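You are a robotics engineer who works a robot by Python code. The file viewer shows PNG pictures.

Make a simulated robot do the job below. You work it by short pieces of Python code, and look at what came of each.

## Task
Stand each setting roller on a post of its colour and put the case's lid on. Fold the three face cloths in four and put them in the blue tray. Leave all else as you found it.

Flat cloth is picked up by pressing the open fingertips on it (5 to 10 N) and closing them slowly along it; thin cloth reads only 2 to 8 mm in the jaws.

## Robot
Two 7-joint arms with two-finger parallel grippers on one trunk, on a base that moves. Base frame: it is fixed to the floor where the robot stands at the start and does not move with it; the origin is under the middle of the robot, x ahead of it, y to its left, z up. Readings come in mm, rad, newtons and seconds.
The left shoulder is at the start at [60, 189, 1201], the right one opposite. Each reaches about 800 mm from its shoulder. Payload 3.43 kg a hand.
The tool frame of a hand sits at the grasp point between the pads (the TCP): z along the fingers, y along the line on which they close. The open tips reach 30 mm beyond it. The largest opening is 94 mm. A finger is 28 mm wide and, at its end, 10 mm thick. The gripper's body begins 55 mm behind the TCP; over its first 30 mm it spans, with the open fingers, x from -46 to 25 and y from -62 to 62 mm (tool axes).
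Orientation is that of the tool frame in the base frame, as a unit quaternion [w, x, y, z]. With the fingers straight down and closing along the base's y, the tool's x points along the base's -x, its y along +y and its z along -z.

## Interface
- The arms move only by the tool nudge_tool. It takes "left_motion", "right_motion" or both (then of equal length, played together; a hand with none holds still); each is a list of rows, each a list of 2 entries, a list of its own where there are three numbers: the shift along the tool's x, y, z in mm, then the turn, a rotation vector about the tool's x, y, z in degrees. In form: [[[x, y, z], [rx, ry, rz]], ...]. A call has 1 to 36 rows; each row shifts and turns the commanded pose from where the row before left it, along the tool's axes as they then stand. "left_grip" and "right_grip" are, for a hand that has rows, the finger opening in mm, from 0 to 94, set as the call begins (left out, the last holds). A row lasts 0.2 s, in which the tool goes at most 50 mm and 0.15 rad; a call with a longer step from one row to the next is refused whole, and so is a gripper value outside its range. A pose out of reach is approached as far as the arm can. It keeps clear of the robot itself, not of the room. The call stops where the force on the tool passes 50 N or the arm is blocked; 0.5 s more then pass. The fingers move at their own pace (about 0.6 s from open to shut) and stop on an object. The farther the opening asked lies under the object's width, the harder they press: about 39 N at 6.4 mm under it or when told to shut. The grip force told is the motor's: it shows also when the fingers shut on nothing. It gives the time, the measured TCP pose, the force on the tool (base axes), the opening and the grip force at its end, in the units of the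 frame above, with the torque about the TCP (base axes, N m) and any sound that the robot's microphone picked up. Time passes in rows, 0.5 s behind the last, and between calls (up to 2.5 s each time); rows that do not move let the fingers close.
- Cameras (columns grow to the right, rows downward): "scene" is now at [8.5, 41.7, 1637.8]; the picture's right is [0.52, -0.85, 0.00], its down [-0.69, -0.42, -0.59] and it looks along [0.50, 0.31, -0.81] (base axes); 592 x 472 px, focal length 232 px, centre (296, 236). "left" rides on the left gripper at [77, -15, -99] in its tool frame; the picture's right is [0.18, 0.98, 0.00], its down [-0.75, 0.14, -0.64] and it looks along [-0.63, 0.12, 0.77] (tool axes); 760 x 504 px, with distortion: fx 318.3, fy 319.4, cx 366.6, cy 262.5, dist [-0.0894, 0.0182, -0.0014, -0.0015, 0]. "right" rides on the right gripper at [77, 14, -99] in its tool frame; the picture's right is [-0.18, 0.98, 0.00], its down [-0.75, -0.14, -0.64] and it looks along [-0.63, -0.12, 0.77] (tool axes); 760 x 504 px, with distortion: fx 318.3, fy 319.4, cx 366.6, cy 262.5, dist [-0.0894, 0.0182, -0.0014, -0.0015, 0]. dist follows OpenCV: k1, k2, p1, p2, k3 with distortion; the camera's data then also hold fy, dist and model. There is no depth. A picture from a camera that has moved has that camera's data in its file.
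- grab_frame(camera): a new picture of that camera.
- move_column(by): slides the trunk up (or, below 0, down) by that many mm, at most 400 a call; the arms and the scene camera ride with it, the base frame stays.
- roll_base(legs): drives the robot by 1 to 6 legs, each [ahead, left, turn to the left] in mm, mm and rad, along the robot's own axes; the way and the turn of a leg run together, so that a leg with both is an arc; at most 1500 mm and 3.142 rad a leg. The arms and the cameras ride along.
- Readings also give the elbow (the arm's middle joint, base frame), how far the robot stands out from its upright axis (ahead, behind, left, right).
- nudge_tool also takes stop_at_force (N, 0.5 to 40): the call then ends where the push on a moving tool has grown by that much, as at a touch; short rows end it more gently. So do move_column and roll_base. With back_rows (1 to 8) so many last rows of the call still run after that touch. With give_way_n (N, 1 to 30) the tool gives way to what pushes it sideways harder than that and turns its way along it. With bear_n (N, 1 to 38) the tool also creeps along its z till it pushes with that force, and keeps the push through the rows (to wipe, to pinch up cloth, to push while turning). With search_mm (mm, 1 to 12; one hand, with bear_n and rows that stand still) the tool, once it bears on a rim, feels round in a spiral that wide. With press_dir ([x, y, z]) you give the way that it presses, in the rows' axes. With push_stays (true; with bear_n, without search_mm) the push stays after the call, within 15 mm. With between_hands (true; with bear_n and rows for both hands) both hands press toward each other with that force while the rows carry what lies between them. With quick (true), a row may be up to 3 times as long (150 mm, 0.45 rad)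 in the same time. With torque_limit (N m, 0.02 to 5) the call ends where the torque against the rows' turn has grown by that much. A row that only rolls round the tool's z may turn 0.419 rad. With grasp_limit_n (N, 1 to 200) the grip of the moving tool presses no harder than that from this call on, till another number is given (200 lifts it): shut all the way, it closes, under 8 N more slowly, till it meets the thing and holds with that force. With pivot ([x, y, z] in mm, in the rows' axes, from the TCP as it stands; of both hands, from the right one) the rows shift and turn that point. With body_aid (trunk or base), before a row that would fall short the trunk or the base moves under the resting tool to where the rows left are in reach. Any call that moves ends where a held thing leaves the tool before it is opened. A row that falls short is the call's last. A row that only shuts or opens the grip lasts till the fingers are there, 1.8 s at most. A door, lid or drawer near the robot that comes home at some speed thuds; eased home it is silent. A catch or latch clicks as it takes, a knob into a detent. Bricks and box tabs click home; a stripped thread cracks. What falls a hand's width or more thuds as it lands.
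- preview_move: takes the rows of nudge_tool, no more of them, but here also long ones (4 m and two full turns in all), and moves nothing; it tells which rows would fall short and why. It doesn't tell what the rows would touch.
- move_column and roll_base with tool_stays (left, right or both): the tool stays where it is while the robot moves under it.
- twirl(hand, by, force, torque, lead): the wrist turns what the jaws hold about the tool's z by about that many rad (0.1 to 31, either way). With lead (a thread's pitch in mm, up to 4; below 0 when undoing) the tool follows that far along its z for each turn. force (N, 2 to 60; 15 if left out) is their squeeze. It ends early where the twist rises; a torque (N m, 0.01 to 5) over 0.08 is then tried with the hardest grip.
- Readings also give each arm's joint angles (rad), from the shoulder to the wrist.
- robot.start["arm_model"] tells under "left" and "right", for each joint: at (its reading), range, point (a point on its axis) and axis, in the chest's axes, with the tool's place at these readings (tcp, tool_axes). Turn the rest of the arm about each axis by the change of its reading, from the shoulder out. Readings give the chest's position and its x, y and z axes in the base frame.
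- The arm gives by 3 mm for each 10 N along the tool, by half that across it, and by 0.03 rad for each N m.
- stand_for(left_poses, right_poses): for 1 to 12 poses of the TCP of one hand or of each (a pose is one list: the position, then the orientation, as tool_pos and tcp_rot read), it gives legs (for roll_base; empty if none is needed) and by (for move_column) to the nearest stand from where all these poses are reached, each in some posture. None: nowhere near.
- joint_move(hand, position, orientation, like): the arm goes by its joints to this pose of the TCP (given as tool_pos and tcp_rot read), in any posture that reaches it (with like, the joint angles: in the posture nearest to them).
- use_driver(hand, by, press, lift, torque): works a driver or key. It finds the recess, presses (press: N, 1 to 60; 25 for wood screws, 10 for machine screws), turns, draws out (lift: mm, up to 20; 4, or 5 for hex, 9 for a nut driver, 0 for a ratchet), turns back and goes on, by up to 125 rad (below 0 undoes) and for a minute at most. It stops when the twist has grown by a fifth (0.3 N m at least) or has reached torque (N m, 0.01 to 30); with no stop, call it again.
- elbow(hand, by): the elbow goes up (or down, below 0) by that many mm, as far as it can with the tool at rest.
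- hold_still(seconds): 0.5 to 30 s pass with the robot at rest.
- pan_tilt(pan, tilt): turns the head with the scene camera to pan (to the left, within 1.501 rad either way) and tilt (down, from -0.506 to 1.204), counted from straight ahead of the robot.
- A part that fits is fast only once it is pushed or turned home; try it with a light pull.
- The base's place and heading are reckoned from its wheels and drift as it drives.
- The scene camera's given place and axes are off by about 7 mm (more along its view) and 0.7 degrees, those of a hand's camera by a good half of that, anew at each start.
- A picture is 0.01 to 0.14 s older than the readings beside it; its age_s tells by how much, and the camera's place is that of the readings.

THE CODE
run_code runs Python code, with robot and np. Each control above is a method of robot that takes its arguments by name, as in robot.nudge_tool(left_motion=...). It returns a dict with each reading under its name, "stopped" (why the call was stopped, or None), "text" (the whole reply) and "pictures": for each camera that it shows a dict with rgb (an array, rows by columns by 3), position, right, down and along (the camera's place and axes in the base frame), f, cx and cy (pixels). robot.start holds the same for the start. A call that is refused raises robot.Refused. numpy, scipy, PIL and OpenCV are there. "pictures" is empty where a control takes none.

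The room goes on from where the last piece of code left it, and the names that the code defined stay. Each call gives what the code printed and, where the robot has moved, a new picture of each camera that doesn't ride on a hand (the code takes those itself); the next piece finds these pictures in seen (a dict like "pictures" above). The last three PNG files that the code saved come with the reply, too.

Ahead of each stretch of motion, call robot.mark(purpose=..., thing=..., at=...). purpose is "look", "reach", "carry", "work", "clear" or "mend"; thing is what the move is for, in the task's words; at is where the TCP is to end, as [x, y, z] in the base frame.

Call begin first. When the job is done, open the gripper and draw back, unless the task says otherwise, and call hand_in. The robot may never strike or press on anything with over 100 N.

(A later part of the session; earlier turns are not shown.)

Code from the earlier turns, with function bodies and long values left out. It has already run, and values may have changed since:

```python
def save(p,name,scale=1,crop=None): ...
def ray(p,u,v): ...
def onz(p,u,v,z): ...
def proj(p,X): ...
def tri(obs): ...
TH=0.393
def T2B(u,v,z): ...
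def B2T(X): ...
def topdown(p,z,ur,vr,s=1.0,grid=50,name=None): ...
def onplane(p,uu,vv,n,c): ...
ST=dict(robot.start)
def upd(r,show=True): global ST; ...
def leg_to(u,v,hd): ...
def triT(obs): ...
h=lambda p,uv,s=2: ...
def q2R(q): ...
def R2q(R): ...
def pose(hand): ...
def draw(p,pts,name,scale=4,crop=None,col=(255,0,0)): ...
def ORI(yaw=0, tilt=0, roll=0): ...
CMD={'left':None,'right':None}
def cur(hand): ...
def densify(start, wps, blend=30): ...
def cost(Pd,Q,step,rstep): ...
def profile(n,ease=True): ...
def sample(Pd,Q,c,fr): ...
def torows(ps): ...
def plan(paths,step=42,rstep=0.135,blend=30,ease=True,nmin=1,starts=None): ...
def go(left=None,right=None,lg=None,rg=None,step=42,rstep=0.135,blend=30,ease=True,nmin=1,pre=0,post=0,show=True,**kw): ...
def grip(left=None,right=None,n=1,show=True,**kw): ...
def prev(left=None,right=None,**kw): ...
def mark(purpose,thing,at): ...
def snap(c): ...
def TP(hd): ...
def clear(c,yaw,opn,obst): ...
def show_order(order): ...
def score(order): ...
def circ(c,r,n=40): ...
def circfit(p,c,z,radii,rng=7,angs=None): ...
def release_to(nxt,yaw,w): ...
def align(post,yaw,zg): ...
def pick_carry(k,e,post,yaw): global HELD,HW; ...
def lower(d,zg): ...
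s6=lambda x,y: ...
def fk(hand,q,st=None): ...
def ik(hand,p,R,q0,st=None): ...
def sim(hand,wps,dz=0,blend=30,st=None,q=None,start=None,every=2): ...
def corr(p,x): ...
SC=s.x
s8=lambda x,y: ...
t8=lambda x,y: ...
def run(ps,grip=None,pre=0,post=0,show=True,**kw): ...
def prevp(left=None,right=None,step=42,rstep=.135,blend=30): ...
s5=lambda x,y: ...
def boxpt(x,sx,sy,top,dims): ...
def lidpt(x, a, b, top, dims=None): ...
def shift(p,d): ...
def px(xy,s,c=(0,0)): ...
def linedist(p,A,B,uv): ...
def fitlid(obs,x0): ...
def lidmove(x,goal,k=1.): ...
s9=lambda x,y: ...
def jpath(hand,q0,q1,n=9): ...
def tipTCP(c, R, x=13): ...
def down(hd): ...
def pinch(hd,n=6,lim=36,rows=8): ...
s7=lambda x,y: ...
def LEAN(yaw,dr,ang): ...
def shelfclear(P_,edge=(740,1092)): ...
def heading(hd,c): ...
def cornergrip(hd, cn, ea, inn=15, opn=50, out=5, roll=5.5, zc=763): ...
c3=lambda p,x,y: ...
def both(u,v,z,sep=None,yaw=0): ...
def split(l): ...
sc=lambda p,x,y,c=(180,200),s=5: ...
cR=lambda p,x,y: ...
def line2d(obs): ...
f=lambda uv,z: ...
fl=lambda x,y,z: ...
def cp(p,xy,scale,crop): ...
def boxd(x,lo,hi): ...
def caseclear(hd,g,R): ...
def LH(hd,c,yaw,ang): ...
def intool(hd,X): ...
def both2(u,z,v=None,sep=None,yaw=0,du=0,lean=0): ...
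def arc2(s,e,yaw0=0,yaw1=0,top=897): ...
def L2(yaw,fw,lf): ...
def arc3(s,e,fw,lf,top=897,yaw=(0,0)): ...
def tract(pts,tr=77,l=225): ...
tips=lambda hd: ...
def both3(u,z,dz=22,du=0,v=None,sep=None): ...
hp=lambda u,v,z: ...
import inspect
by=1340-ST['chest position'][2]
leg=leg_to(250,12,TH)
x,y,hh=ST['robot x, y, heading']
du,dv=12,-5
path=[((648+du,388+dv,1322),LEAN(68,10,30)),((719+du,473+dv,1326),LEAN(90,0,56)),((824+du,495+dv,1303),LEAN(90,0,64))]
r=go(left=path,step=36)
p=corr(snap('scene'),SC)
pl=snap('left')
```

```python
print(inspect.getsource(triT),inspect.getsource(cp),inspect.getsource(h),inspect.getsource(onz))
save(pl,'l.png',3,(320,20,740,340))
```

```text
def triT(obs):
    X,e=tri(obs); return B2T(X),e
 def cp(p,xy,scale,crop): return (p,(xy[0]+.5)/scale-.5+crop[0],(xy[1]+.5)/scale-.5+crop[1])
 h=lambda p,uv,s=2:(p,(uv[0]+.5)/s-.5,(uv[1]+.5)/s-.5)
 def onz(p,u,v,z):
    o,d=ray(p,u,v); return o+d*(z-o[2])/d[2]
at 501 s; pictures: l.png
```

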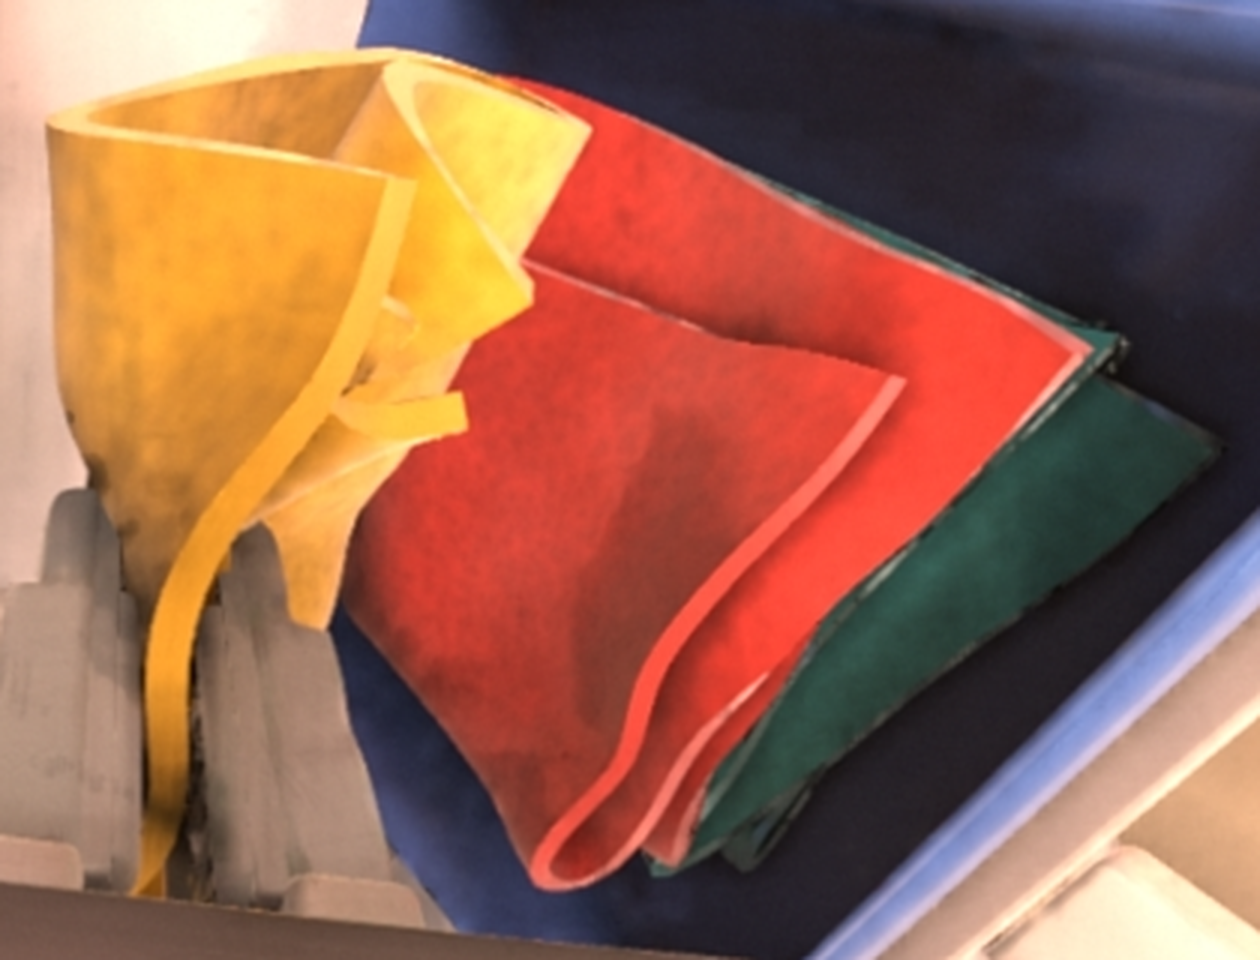

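```python
S=lambda xy:cp(p,xy,8,(95,140)); L=lambda xy:cp(pl,xy,3,(320,20))
print('yellow low tip',triT([S((680,335)),L((590,130))]))
print('yellow bend',triT([S((530,160)),L((50,125))]))
print('yellow top corner',triT([S((525,255)),L((412,182))]))
print('red top corner',triT([S((640,470)),L((903,380))]))
print('red loop',triT([S((328,475)),L((540,880))]))
print('red 2nd corner',triT([S((645,530)),L((1088,350))]))
print('tray front right?',B2T(onz(p,*S((700,572))[1:],1175)),B2T(onz(p,*S((203,550))[1:],1175)),B2T(onz(p,*S((835,235))[1:],1175)))
```

```text
yellow low tip (array([ 889. ,  417.4, 1202.8]), [0.5, 0.5])
yellow bend (array([ 866.8,  425.5, 1311.7]), [1.9, 1.9])
yellow top corner (array([ 829. ,  421. , 1294.4]), [0.8, 0.8])
red top corner (array([ 835.3,  435.3, 1170. ]), [3.6, 3.6])
red loop (array([ 841.3,  577. , 1162.6]), [1.2, 1.2])
red 2nd corner (array([ 812.8,  425.4, 1161.5]), [1.7, 1.7])
tray front right? [ 776.   386.7 1175. ] [ 785.3  598.2 1175. ] [ 990.1  384.4 1175. ]
at 501 s; pictures: none, as the robot has not moved
```

```python
path=[((886,495,1289),LEAN(90,0,64)),((895,495,1266),LEAN(90,0,59)),((863,495,1248),LEAN(90,0,46)),((842,495,1219),LEAN(90,0,33))]
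ok=prevp(left=path,step=20,blend=15)
q=sim('left',path,0,15,every=1)
```

```text
9 rows: every row is in reach
[ 836.  490. 1303.] err 0 q [ 70  68   5 162 186  65 -71] elb [ 486.9  349.9 1558.8] wr [ 651.7  490.  1392.8] shelf 70
[ 855.9  492.  1297.4] err 0 q [ 68  74   3 154 184  63 -67] elb [ 499.5  352.8 1546.4] wr [ 671.7  492.  1387.2] shelf 64
[ 888.7  495.  1281.2] err 0 q [ 64  87  -2 140 173  56 -52] elb [ 521.8  356.8 1521.5] wr [ 707.8  495.  1377.6] shelf 50
[ 886.2  495.  1261.2] err 0 q [ 62  91  -6 137 148  51 -29] elb [ 527.2  357.  1515.9] wr [ 717.6  495.  1377.8] shelf 36
[ 869.2  495.  1250.9] err 0 q [ 63  91  -9 139 120  49  -4] elb [ 524.1  355.4 1521.6] wr [ 715.9  495.  1387.1] shelf 32
[ 855.5  495.  1237.6] err 0 q [ 62  92 -11 138  92  51  23] elb [ 525.4  354.7 1521.1] wr [ 720.   495.  1391.4] shelf 24
[ 846.5  495.  1225.2] err 0 q [ 61  95 -13 136  71  55  42] elb [ 529.   354.9 1516.8] wr [ 726.5  495.1 1391.5] shelf 15
[ 842.  495. 1219.] err 0 q [ 61  96 -14 134  61  57  50] elb [ 531.2  355.  1513.9] wr [ 730.3  495.1 1390.9] shelf 11
at 501 s; pictures: scene
```

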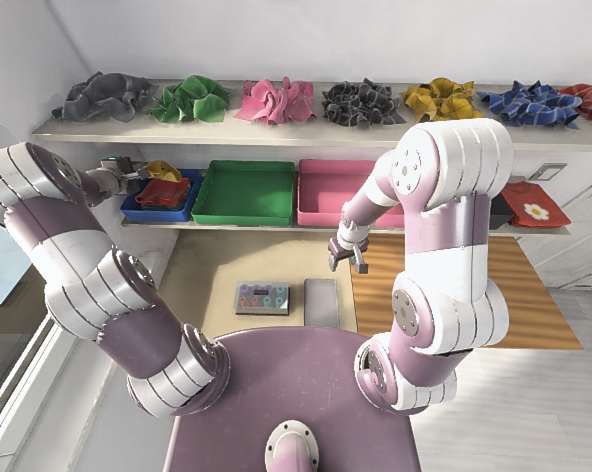

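```python
path=[((886,495,1288),LEAN(90,0,65)),((894,495,1265),LEAN(90,0,62)),((862,495,1245),LEAN(90,0,52)),((838,495,1216),LEAN(90,0,43))]
ok=prevp(left=path,step=20,blend=15)
q=sim('left',path,0,15,every=1)
topdown(p,1436,(650,1050),(250,700),2,50,'td.png');
```

```text
9 rows: every row is in reach
[ 836.  490. 1303.] err 0 q [ 70  68   5 162 186  65 -71] elb [ 486.9  349.9 1558.8] wr [ 651.7  490.  1392.8] shelf 70
[ 855.2  491.9 1297.2] err 0 q [ 68  74   4 155 186  63 -69] elb [ 499.2  353.1 1546.4] wr [ 670.3  492.  1385.8] shelf 64
[ 887.4  494.9 1281.9] err 0 q [ 64  86   0 141 181  59 -60] elb [ 520.7  357.8 1521.3] wr [ 703.4  494.9 1372.3] shelf 49
[ 880.7  495.  1256.7] err 0 q [ 64  89  -2 141 165  53 -47] elb [ 524.6  359.2 1516.1] wr [ 707.1  495.  1365.7] shelf 29
[ 859.6  495.  1241.2] err 0 q [ 65  88  -4 145 144  49 -30] elb [ 520.   358.6 1522.6] wr [ 700.   495.  1369.9] shelf 20
[ 845.2  495.  1224.7] err 0 q [ 65  89  -6 147 126  47 -14] elb [ 519.8  359.1 1522.8] wr [ 698.4  495.  1367.8] shelf 8
[ 838.  495. 1216.] err 0 q [ 65  89  -7 148 117  47  -6] elb [ 520.3  359.6 1522. ] wr [ 698.1  495.  1365.9] shelf 1
at 501 s; pictures: scene, td.png
```

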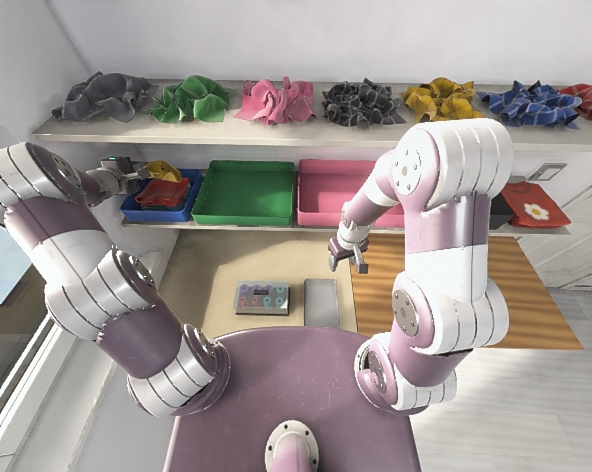

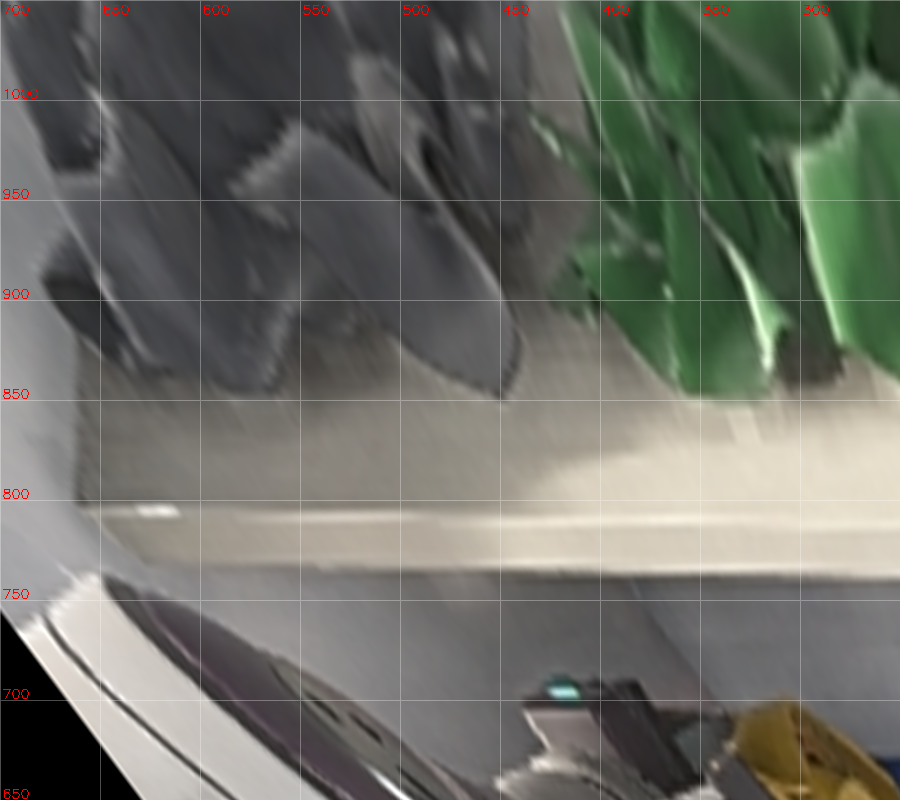

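```python
mark('carry','yellow face cloth',path[-1][0])
r=go(left=path,step=20,blend=15)
p=corr(snap('scene'),SC); save(p,'s.png',8,(95,140,215,240))
pl=snap('left'); save(pl,'l.png',1)
topdown(p,1185,(650,1050),(250,700),2,50,'td.png');
```

```text
t 503.7 stop=None
 left T[ 837.4  493.6 1217.5] F[ 0.3  1.  -0.1] w11.5 g28.5
 right T[ 605.3 -134.3 1165.4] F[-0.3  0.1  0.1] w55.7 g0.0
 | left joints allow a turn about the tool's z of: [2.967, -2.967]
at 504 s; pictures: scene, s.png, l.png, td.png
```

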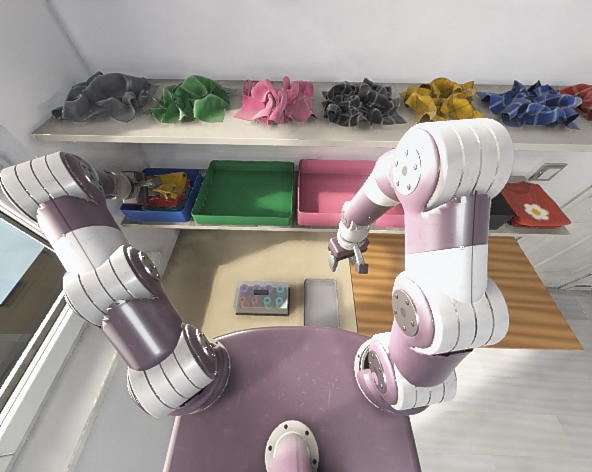

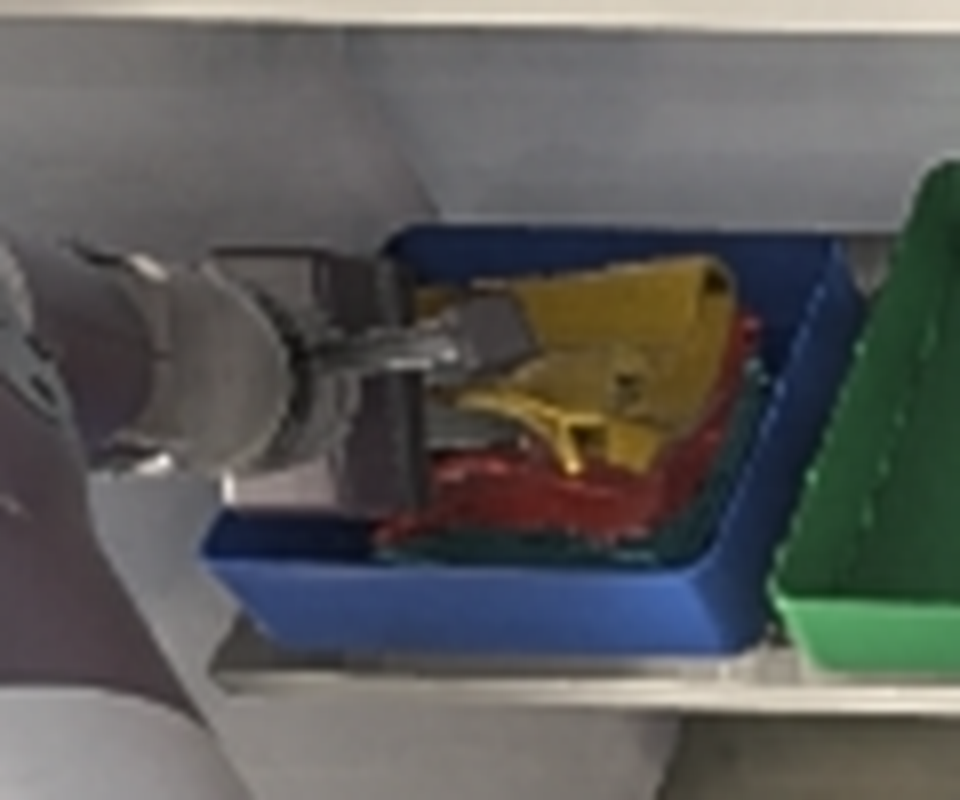

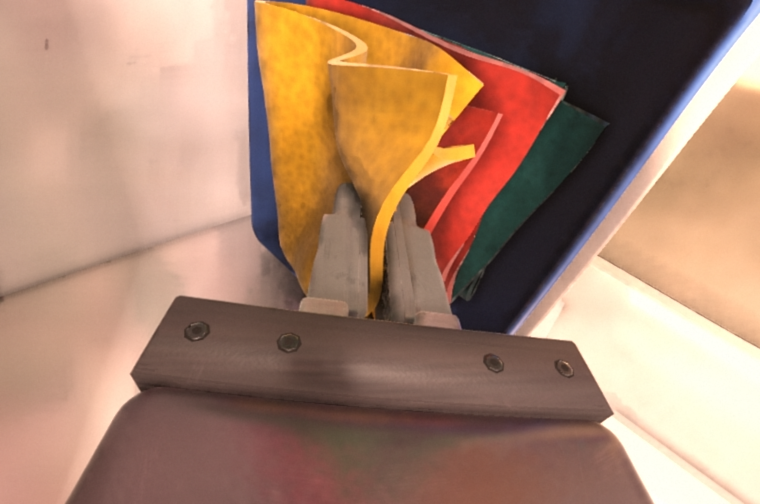

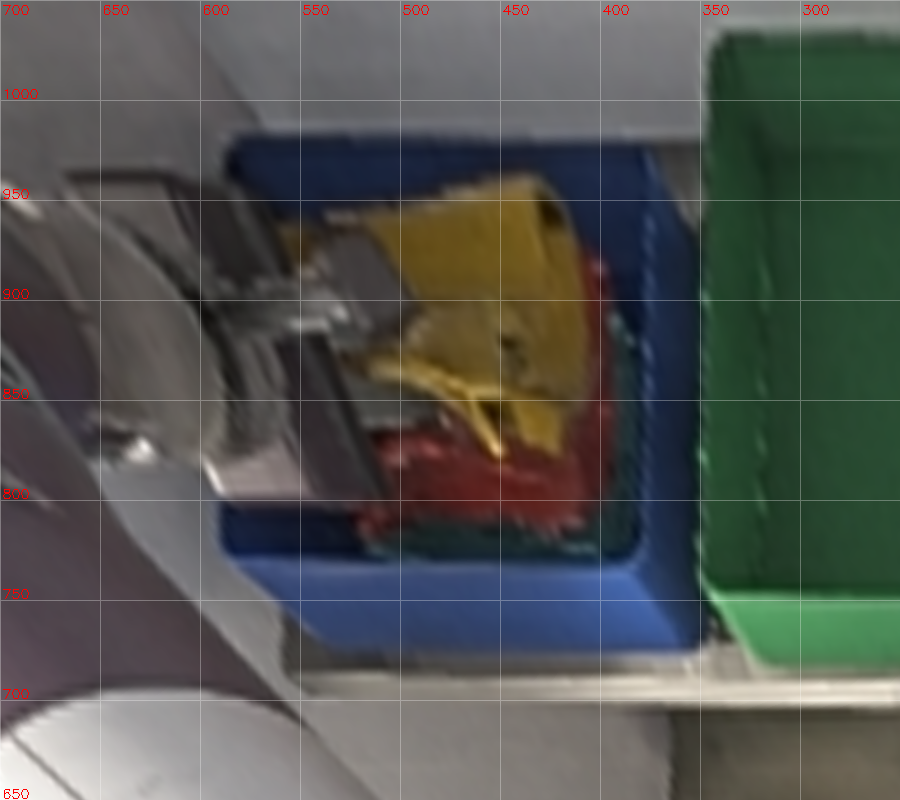

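```python
path=[((817,495,1215),LEAN(90,0,43))]
mark('carry','yellow face cloth',path[-1][0])
r=go(left=path,step=10,blend=10)
p=corr(snap('scene'),SC); save(p,'s.png',8,(95,140,215,240))
pl=snap('left'); save(pl,'l.png',2,(200,0,680,360))
topdown(p,1185,(650,1050),(250,700),2,50,'td.png');
```

```text
t 504.9 stop=None
 left T[ 816.   493.7 1216.6] F[ 0.1  0.9 -0.3] w11.5 g28.3
 right T[ 605.4 -134.4 1165.4] F[-0.2  0.   0.2] w55.7 g0.1
 | left joints allow a turn about the tool's z of: [3.316, -3.142]
at 505 s; pictures: scene, s.png, l.png, td.png
```

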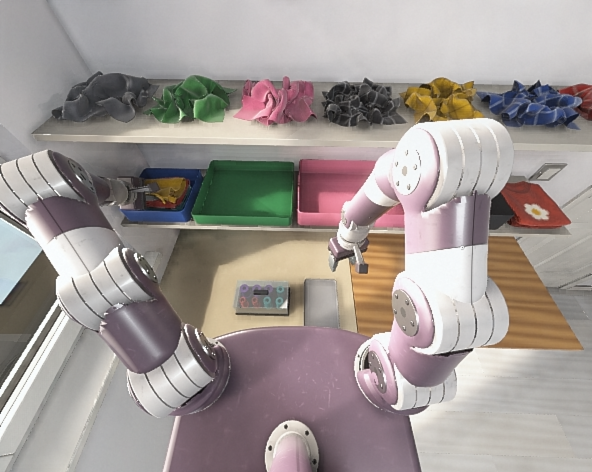

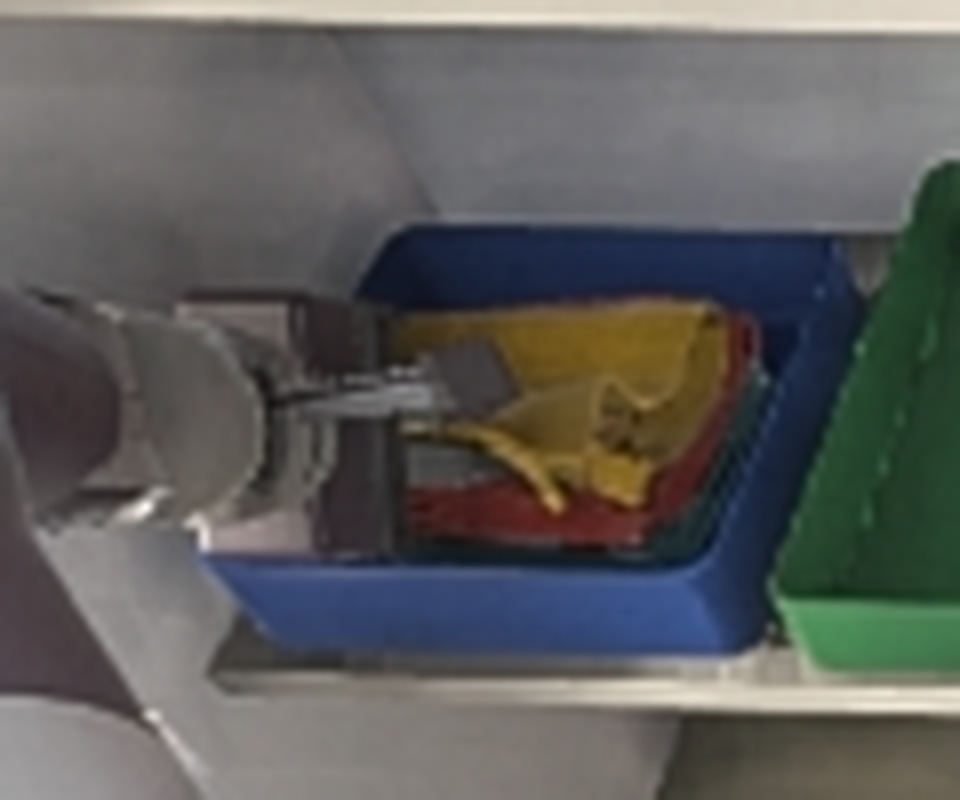

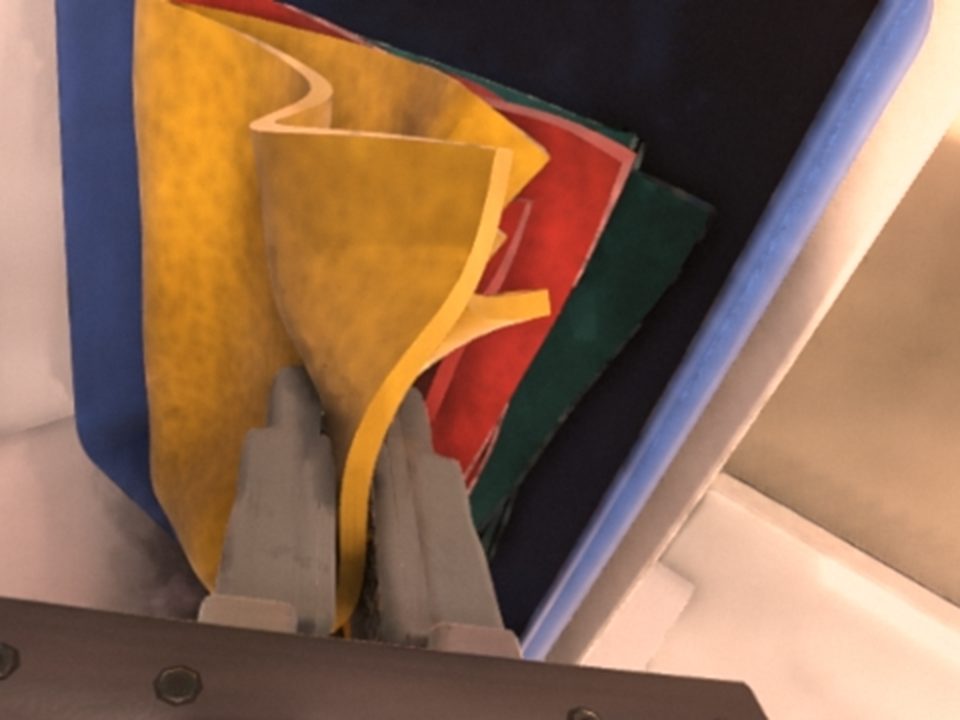

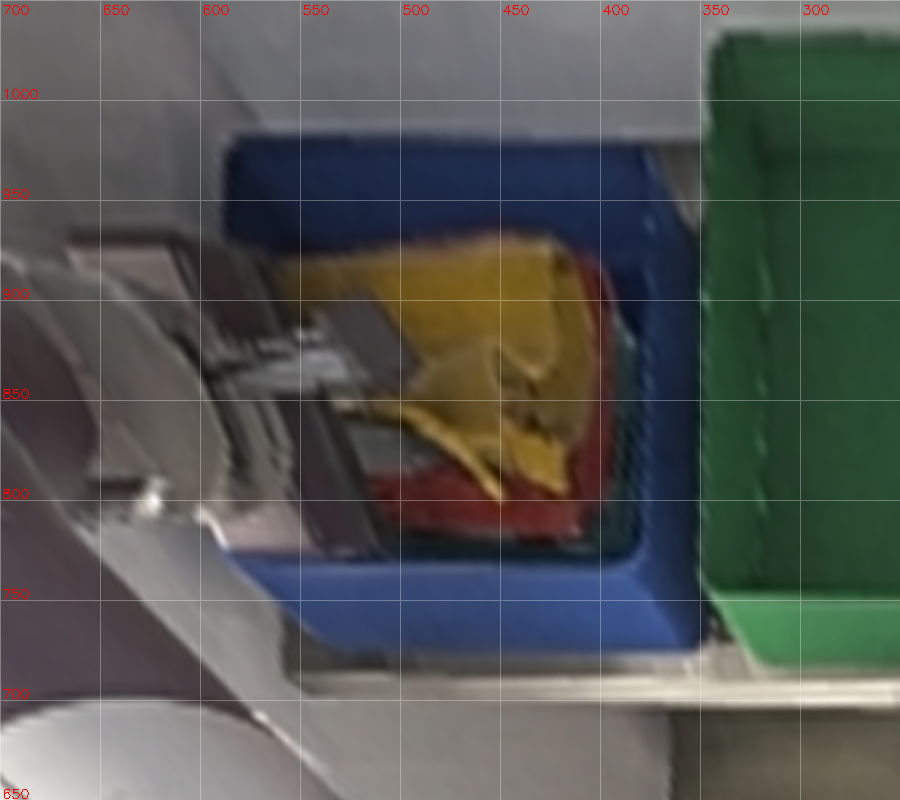

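```python
path=[((800,495,1221),LEAN(90,0,43)),((776,495,1240),LEAN(90,0,43)),((742,490,1272),LEAN(90,0,44)),((680,465,1300),LEAN(80,10,42))]
if prevp(left=path,step=24,blend=12):
    mark('clear','yellow face cloth',path[-1][0])
    r=go(left=path,lg=36,pre=3,step=24,blend=12)
p=corr(snap('scene'),SC); save(p,'s.png',8,(95,140,215,240))
pl=snap('left'); save(pl,'l.png',1)
topdown(p,1185,(650,1050),(250,700),2,50,'td.png');
```

```text
9 rows: every row is in reach
t 508.1 stop=None
 left T[ 679.2  462.5 1301.3] F[-0.2  0.7 -0.3] w35.5 g0.0
 right T[ 605.5 -134.6 1165.2] F[-0.2 -0.1  0.1] w55.7 g0.0
 | left joints allow a turn about the tool's z of: [2.793, -3.491]
at 508 s; pictures: scene, s.png, l.png, td.png
```

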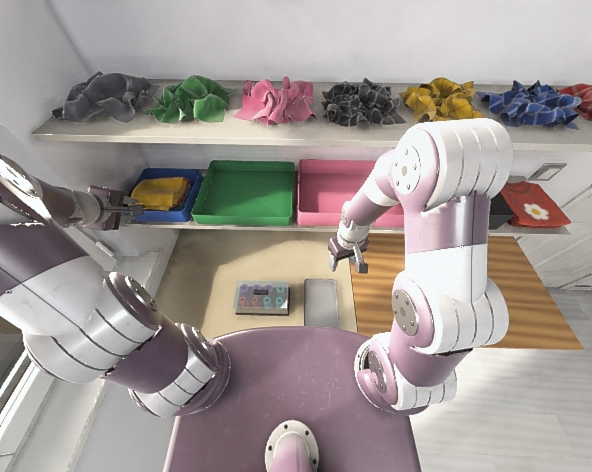

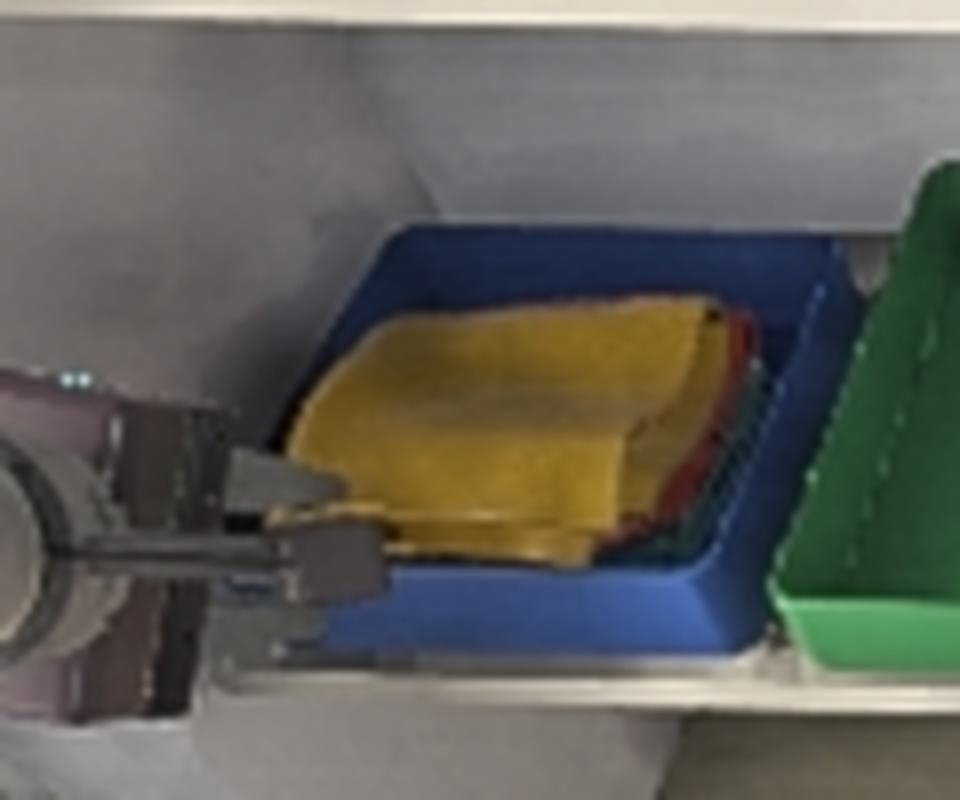

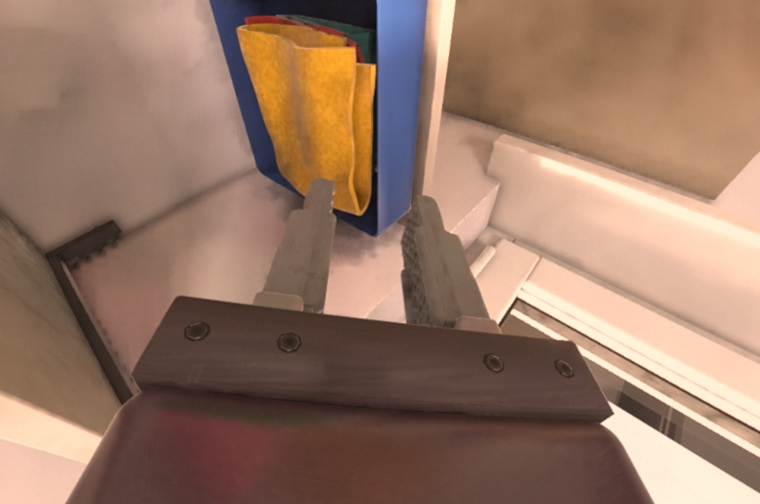

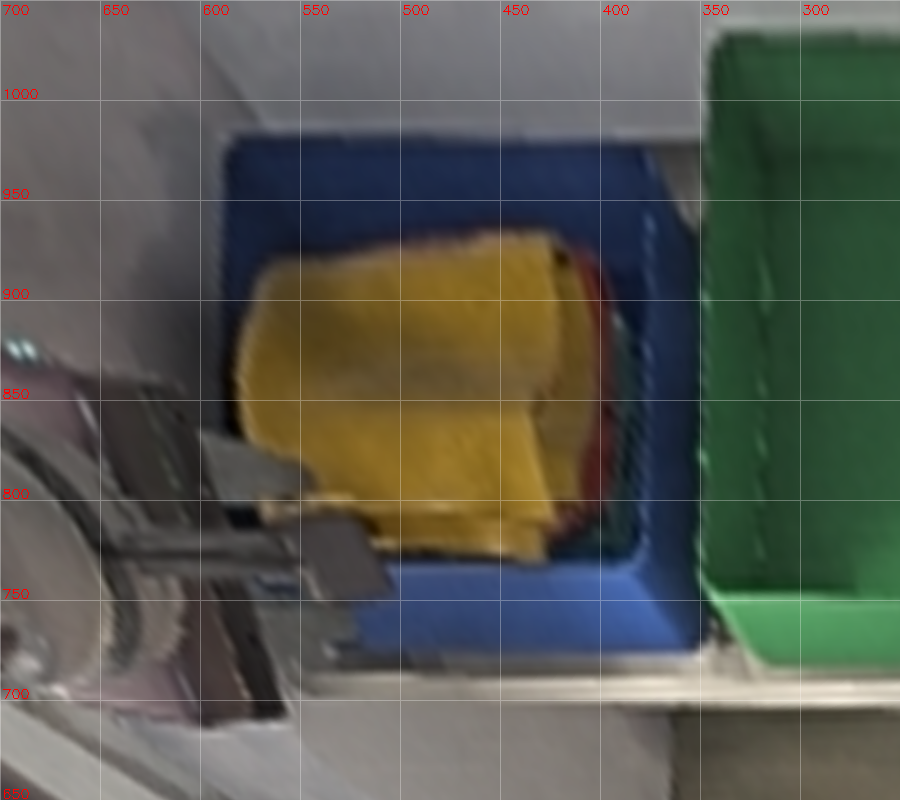

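```python
save(pl,'l.png',4,(200,0,460,250))
S=lambda xy:cp(p,xy,8,(95,140))
```

```text
at 508 s; pictures: l.png
```

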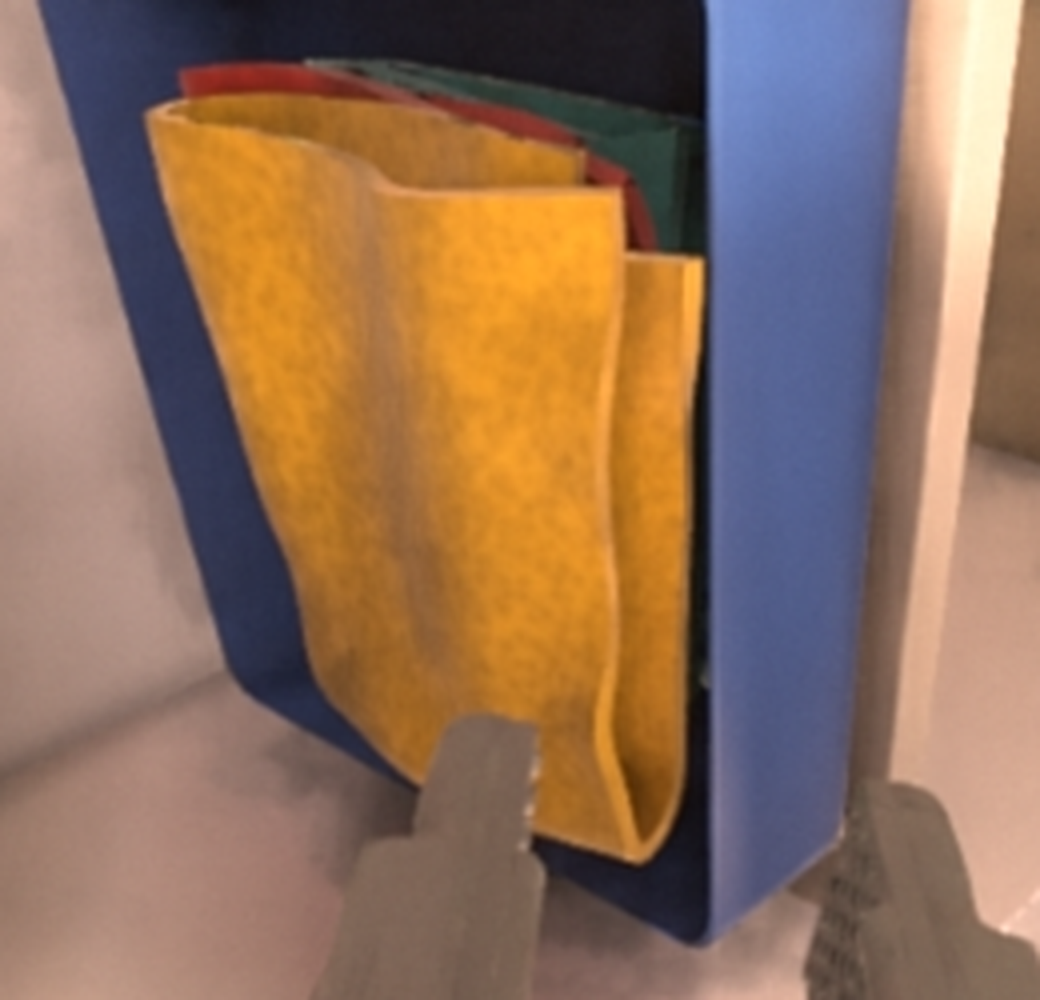

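```python
L=lambda xy:cp(pl,xy,4,(200,0))
print('top corner',triT([S((618,527)),L((622,190))]))
print('2nd corner',triT([S((590,565)),L((703,260))]))
print('3rd corner',triT([S((650,515)),L((585,150))]))
print('spine top right',triT([S((700,305)),L((150,115))]))
print('hump',triT([S((628,432)),L((385,188))]))
print('valley',triT([S((665,405)),L((320,142))]))
print('loop front left',triT([S((270,518)),L((640,860))]))
print('rim front-left',triT([S((203,552)),L((703,945))]))
print('rim back-left',triT([S((400,230)),L((238,682))]))
for xy in [(708,100),(708,300),(708,600),(710,900)]:
    print(B2T(onz(pl,*L(xy)[1:],1175)))
```

```text
top corner (array([ 792.3,  422.6, 1183.8]), [0.1, 0.1])
2nd corner (array([ 779.4,  433.5, 1176.1]), [1.2, 1.2])
3rd corner (array([ 810.6,  419.8, 1172.5]), [0.9, 0.9])
spine top right (array([ 909.2,  415.6, 1202.1]), [0.7, 0.7])
hump (array([ 828.3,  421.3, 1204.9]), [1.5, 1.5])
valley (array([ 852.1,  416.3, 1198.8]), [2.6, 2.6])
loop front left (array([ 781.8,  553.6, 1199.6]), [0.9, 0.9])
rim front-left (array([ 790.2,  604.8, 1168.6]), [0.6, 0.6])
rim back-left (array([ 977.5,  583.5, 1185.2]), [0.9, 0.9])
[ 780.2  409.5 1175. ]
[ 780.9  440.5 1175. ]
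[ 782.   499.1 1175. ]
[ 782.8  581.  1175. ]
at 508 s; pictures: none, as the robot has not moved
```

```python
p=corr(snap('scene'),SC); save(p,'s.png',9,(222,268,352,335))
pr=snap('right'); save(pr,'r.png',1.5)
a=robot.start['pictures']['scene']; save(a,'a.png',2)
print(ST['left_gripper_width'],ST['right_gripper_width'])
```

```text
35.5 55.7
at 508 s; pictures: s.png, r.png, a.png
```

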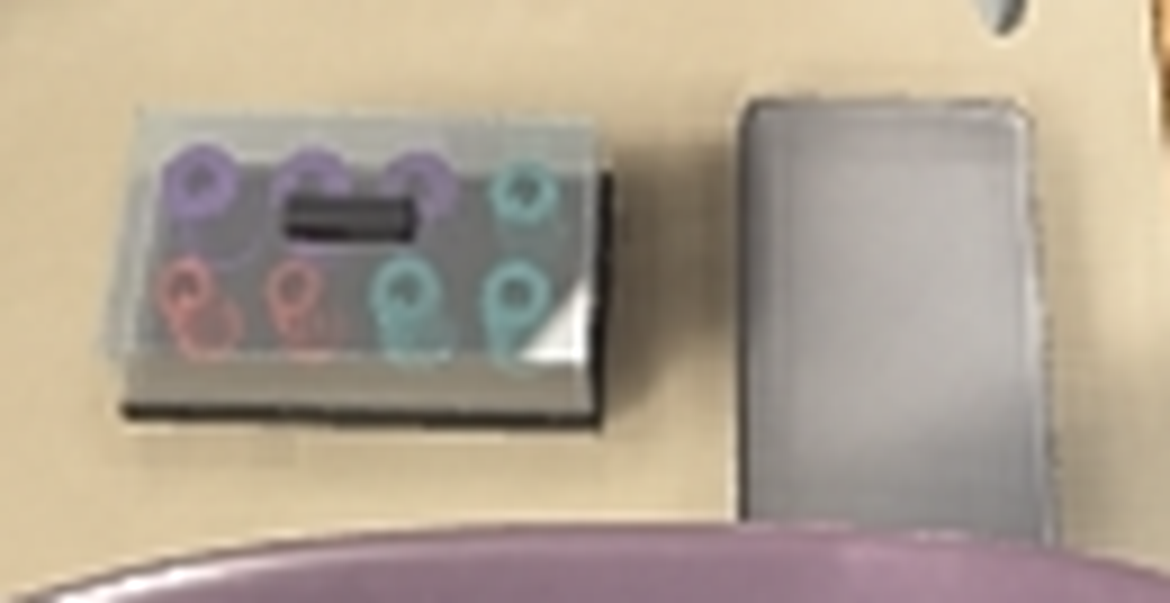

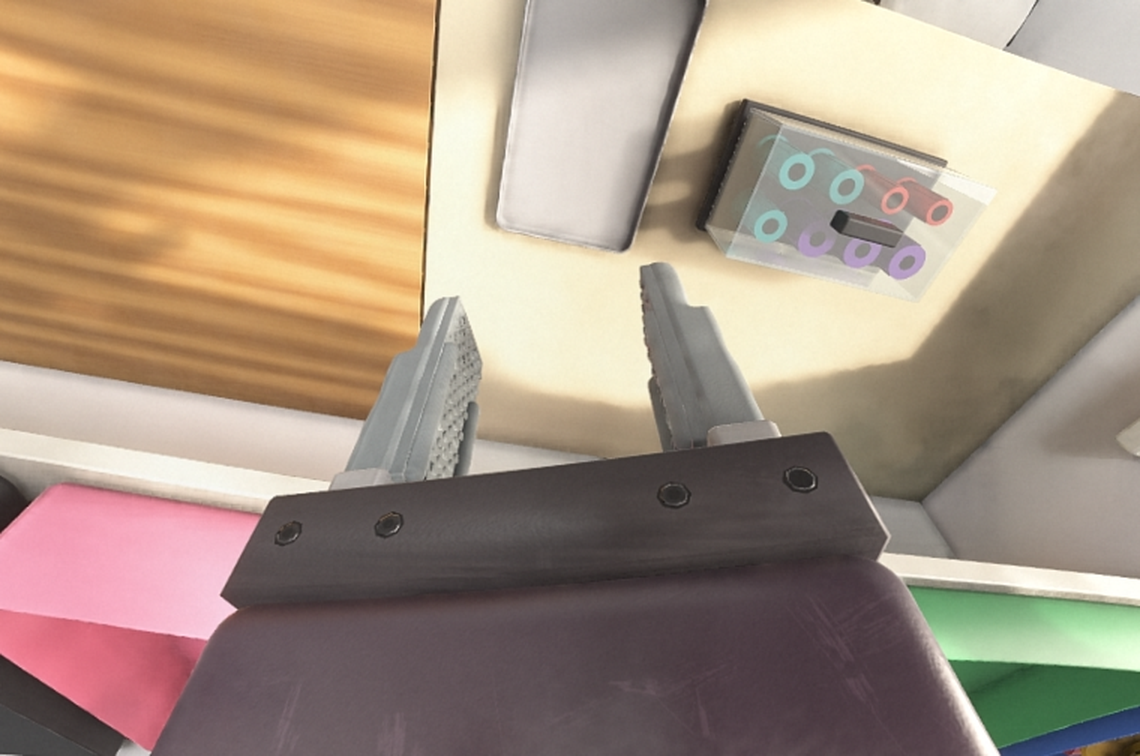

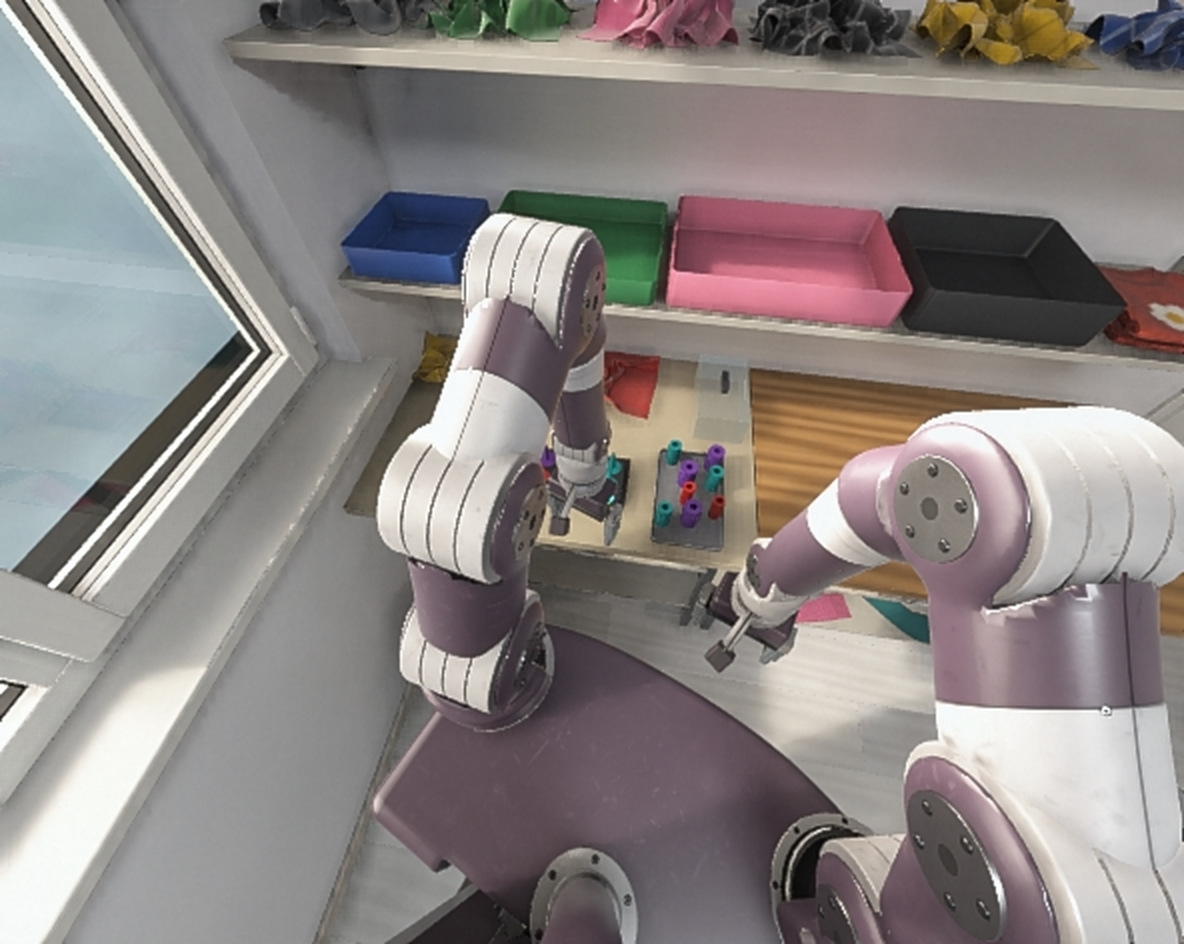

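Request:
hand_in()

```text
Handed in.
```

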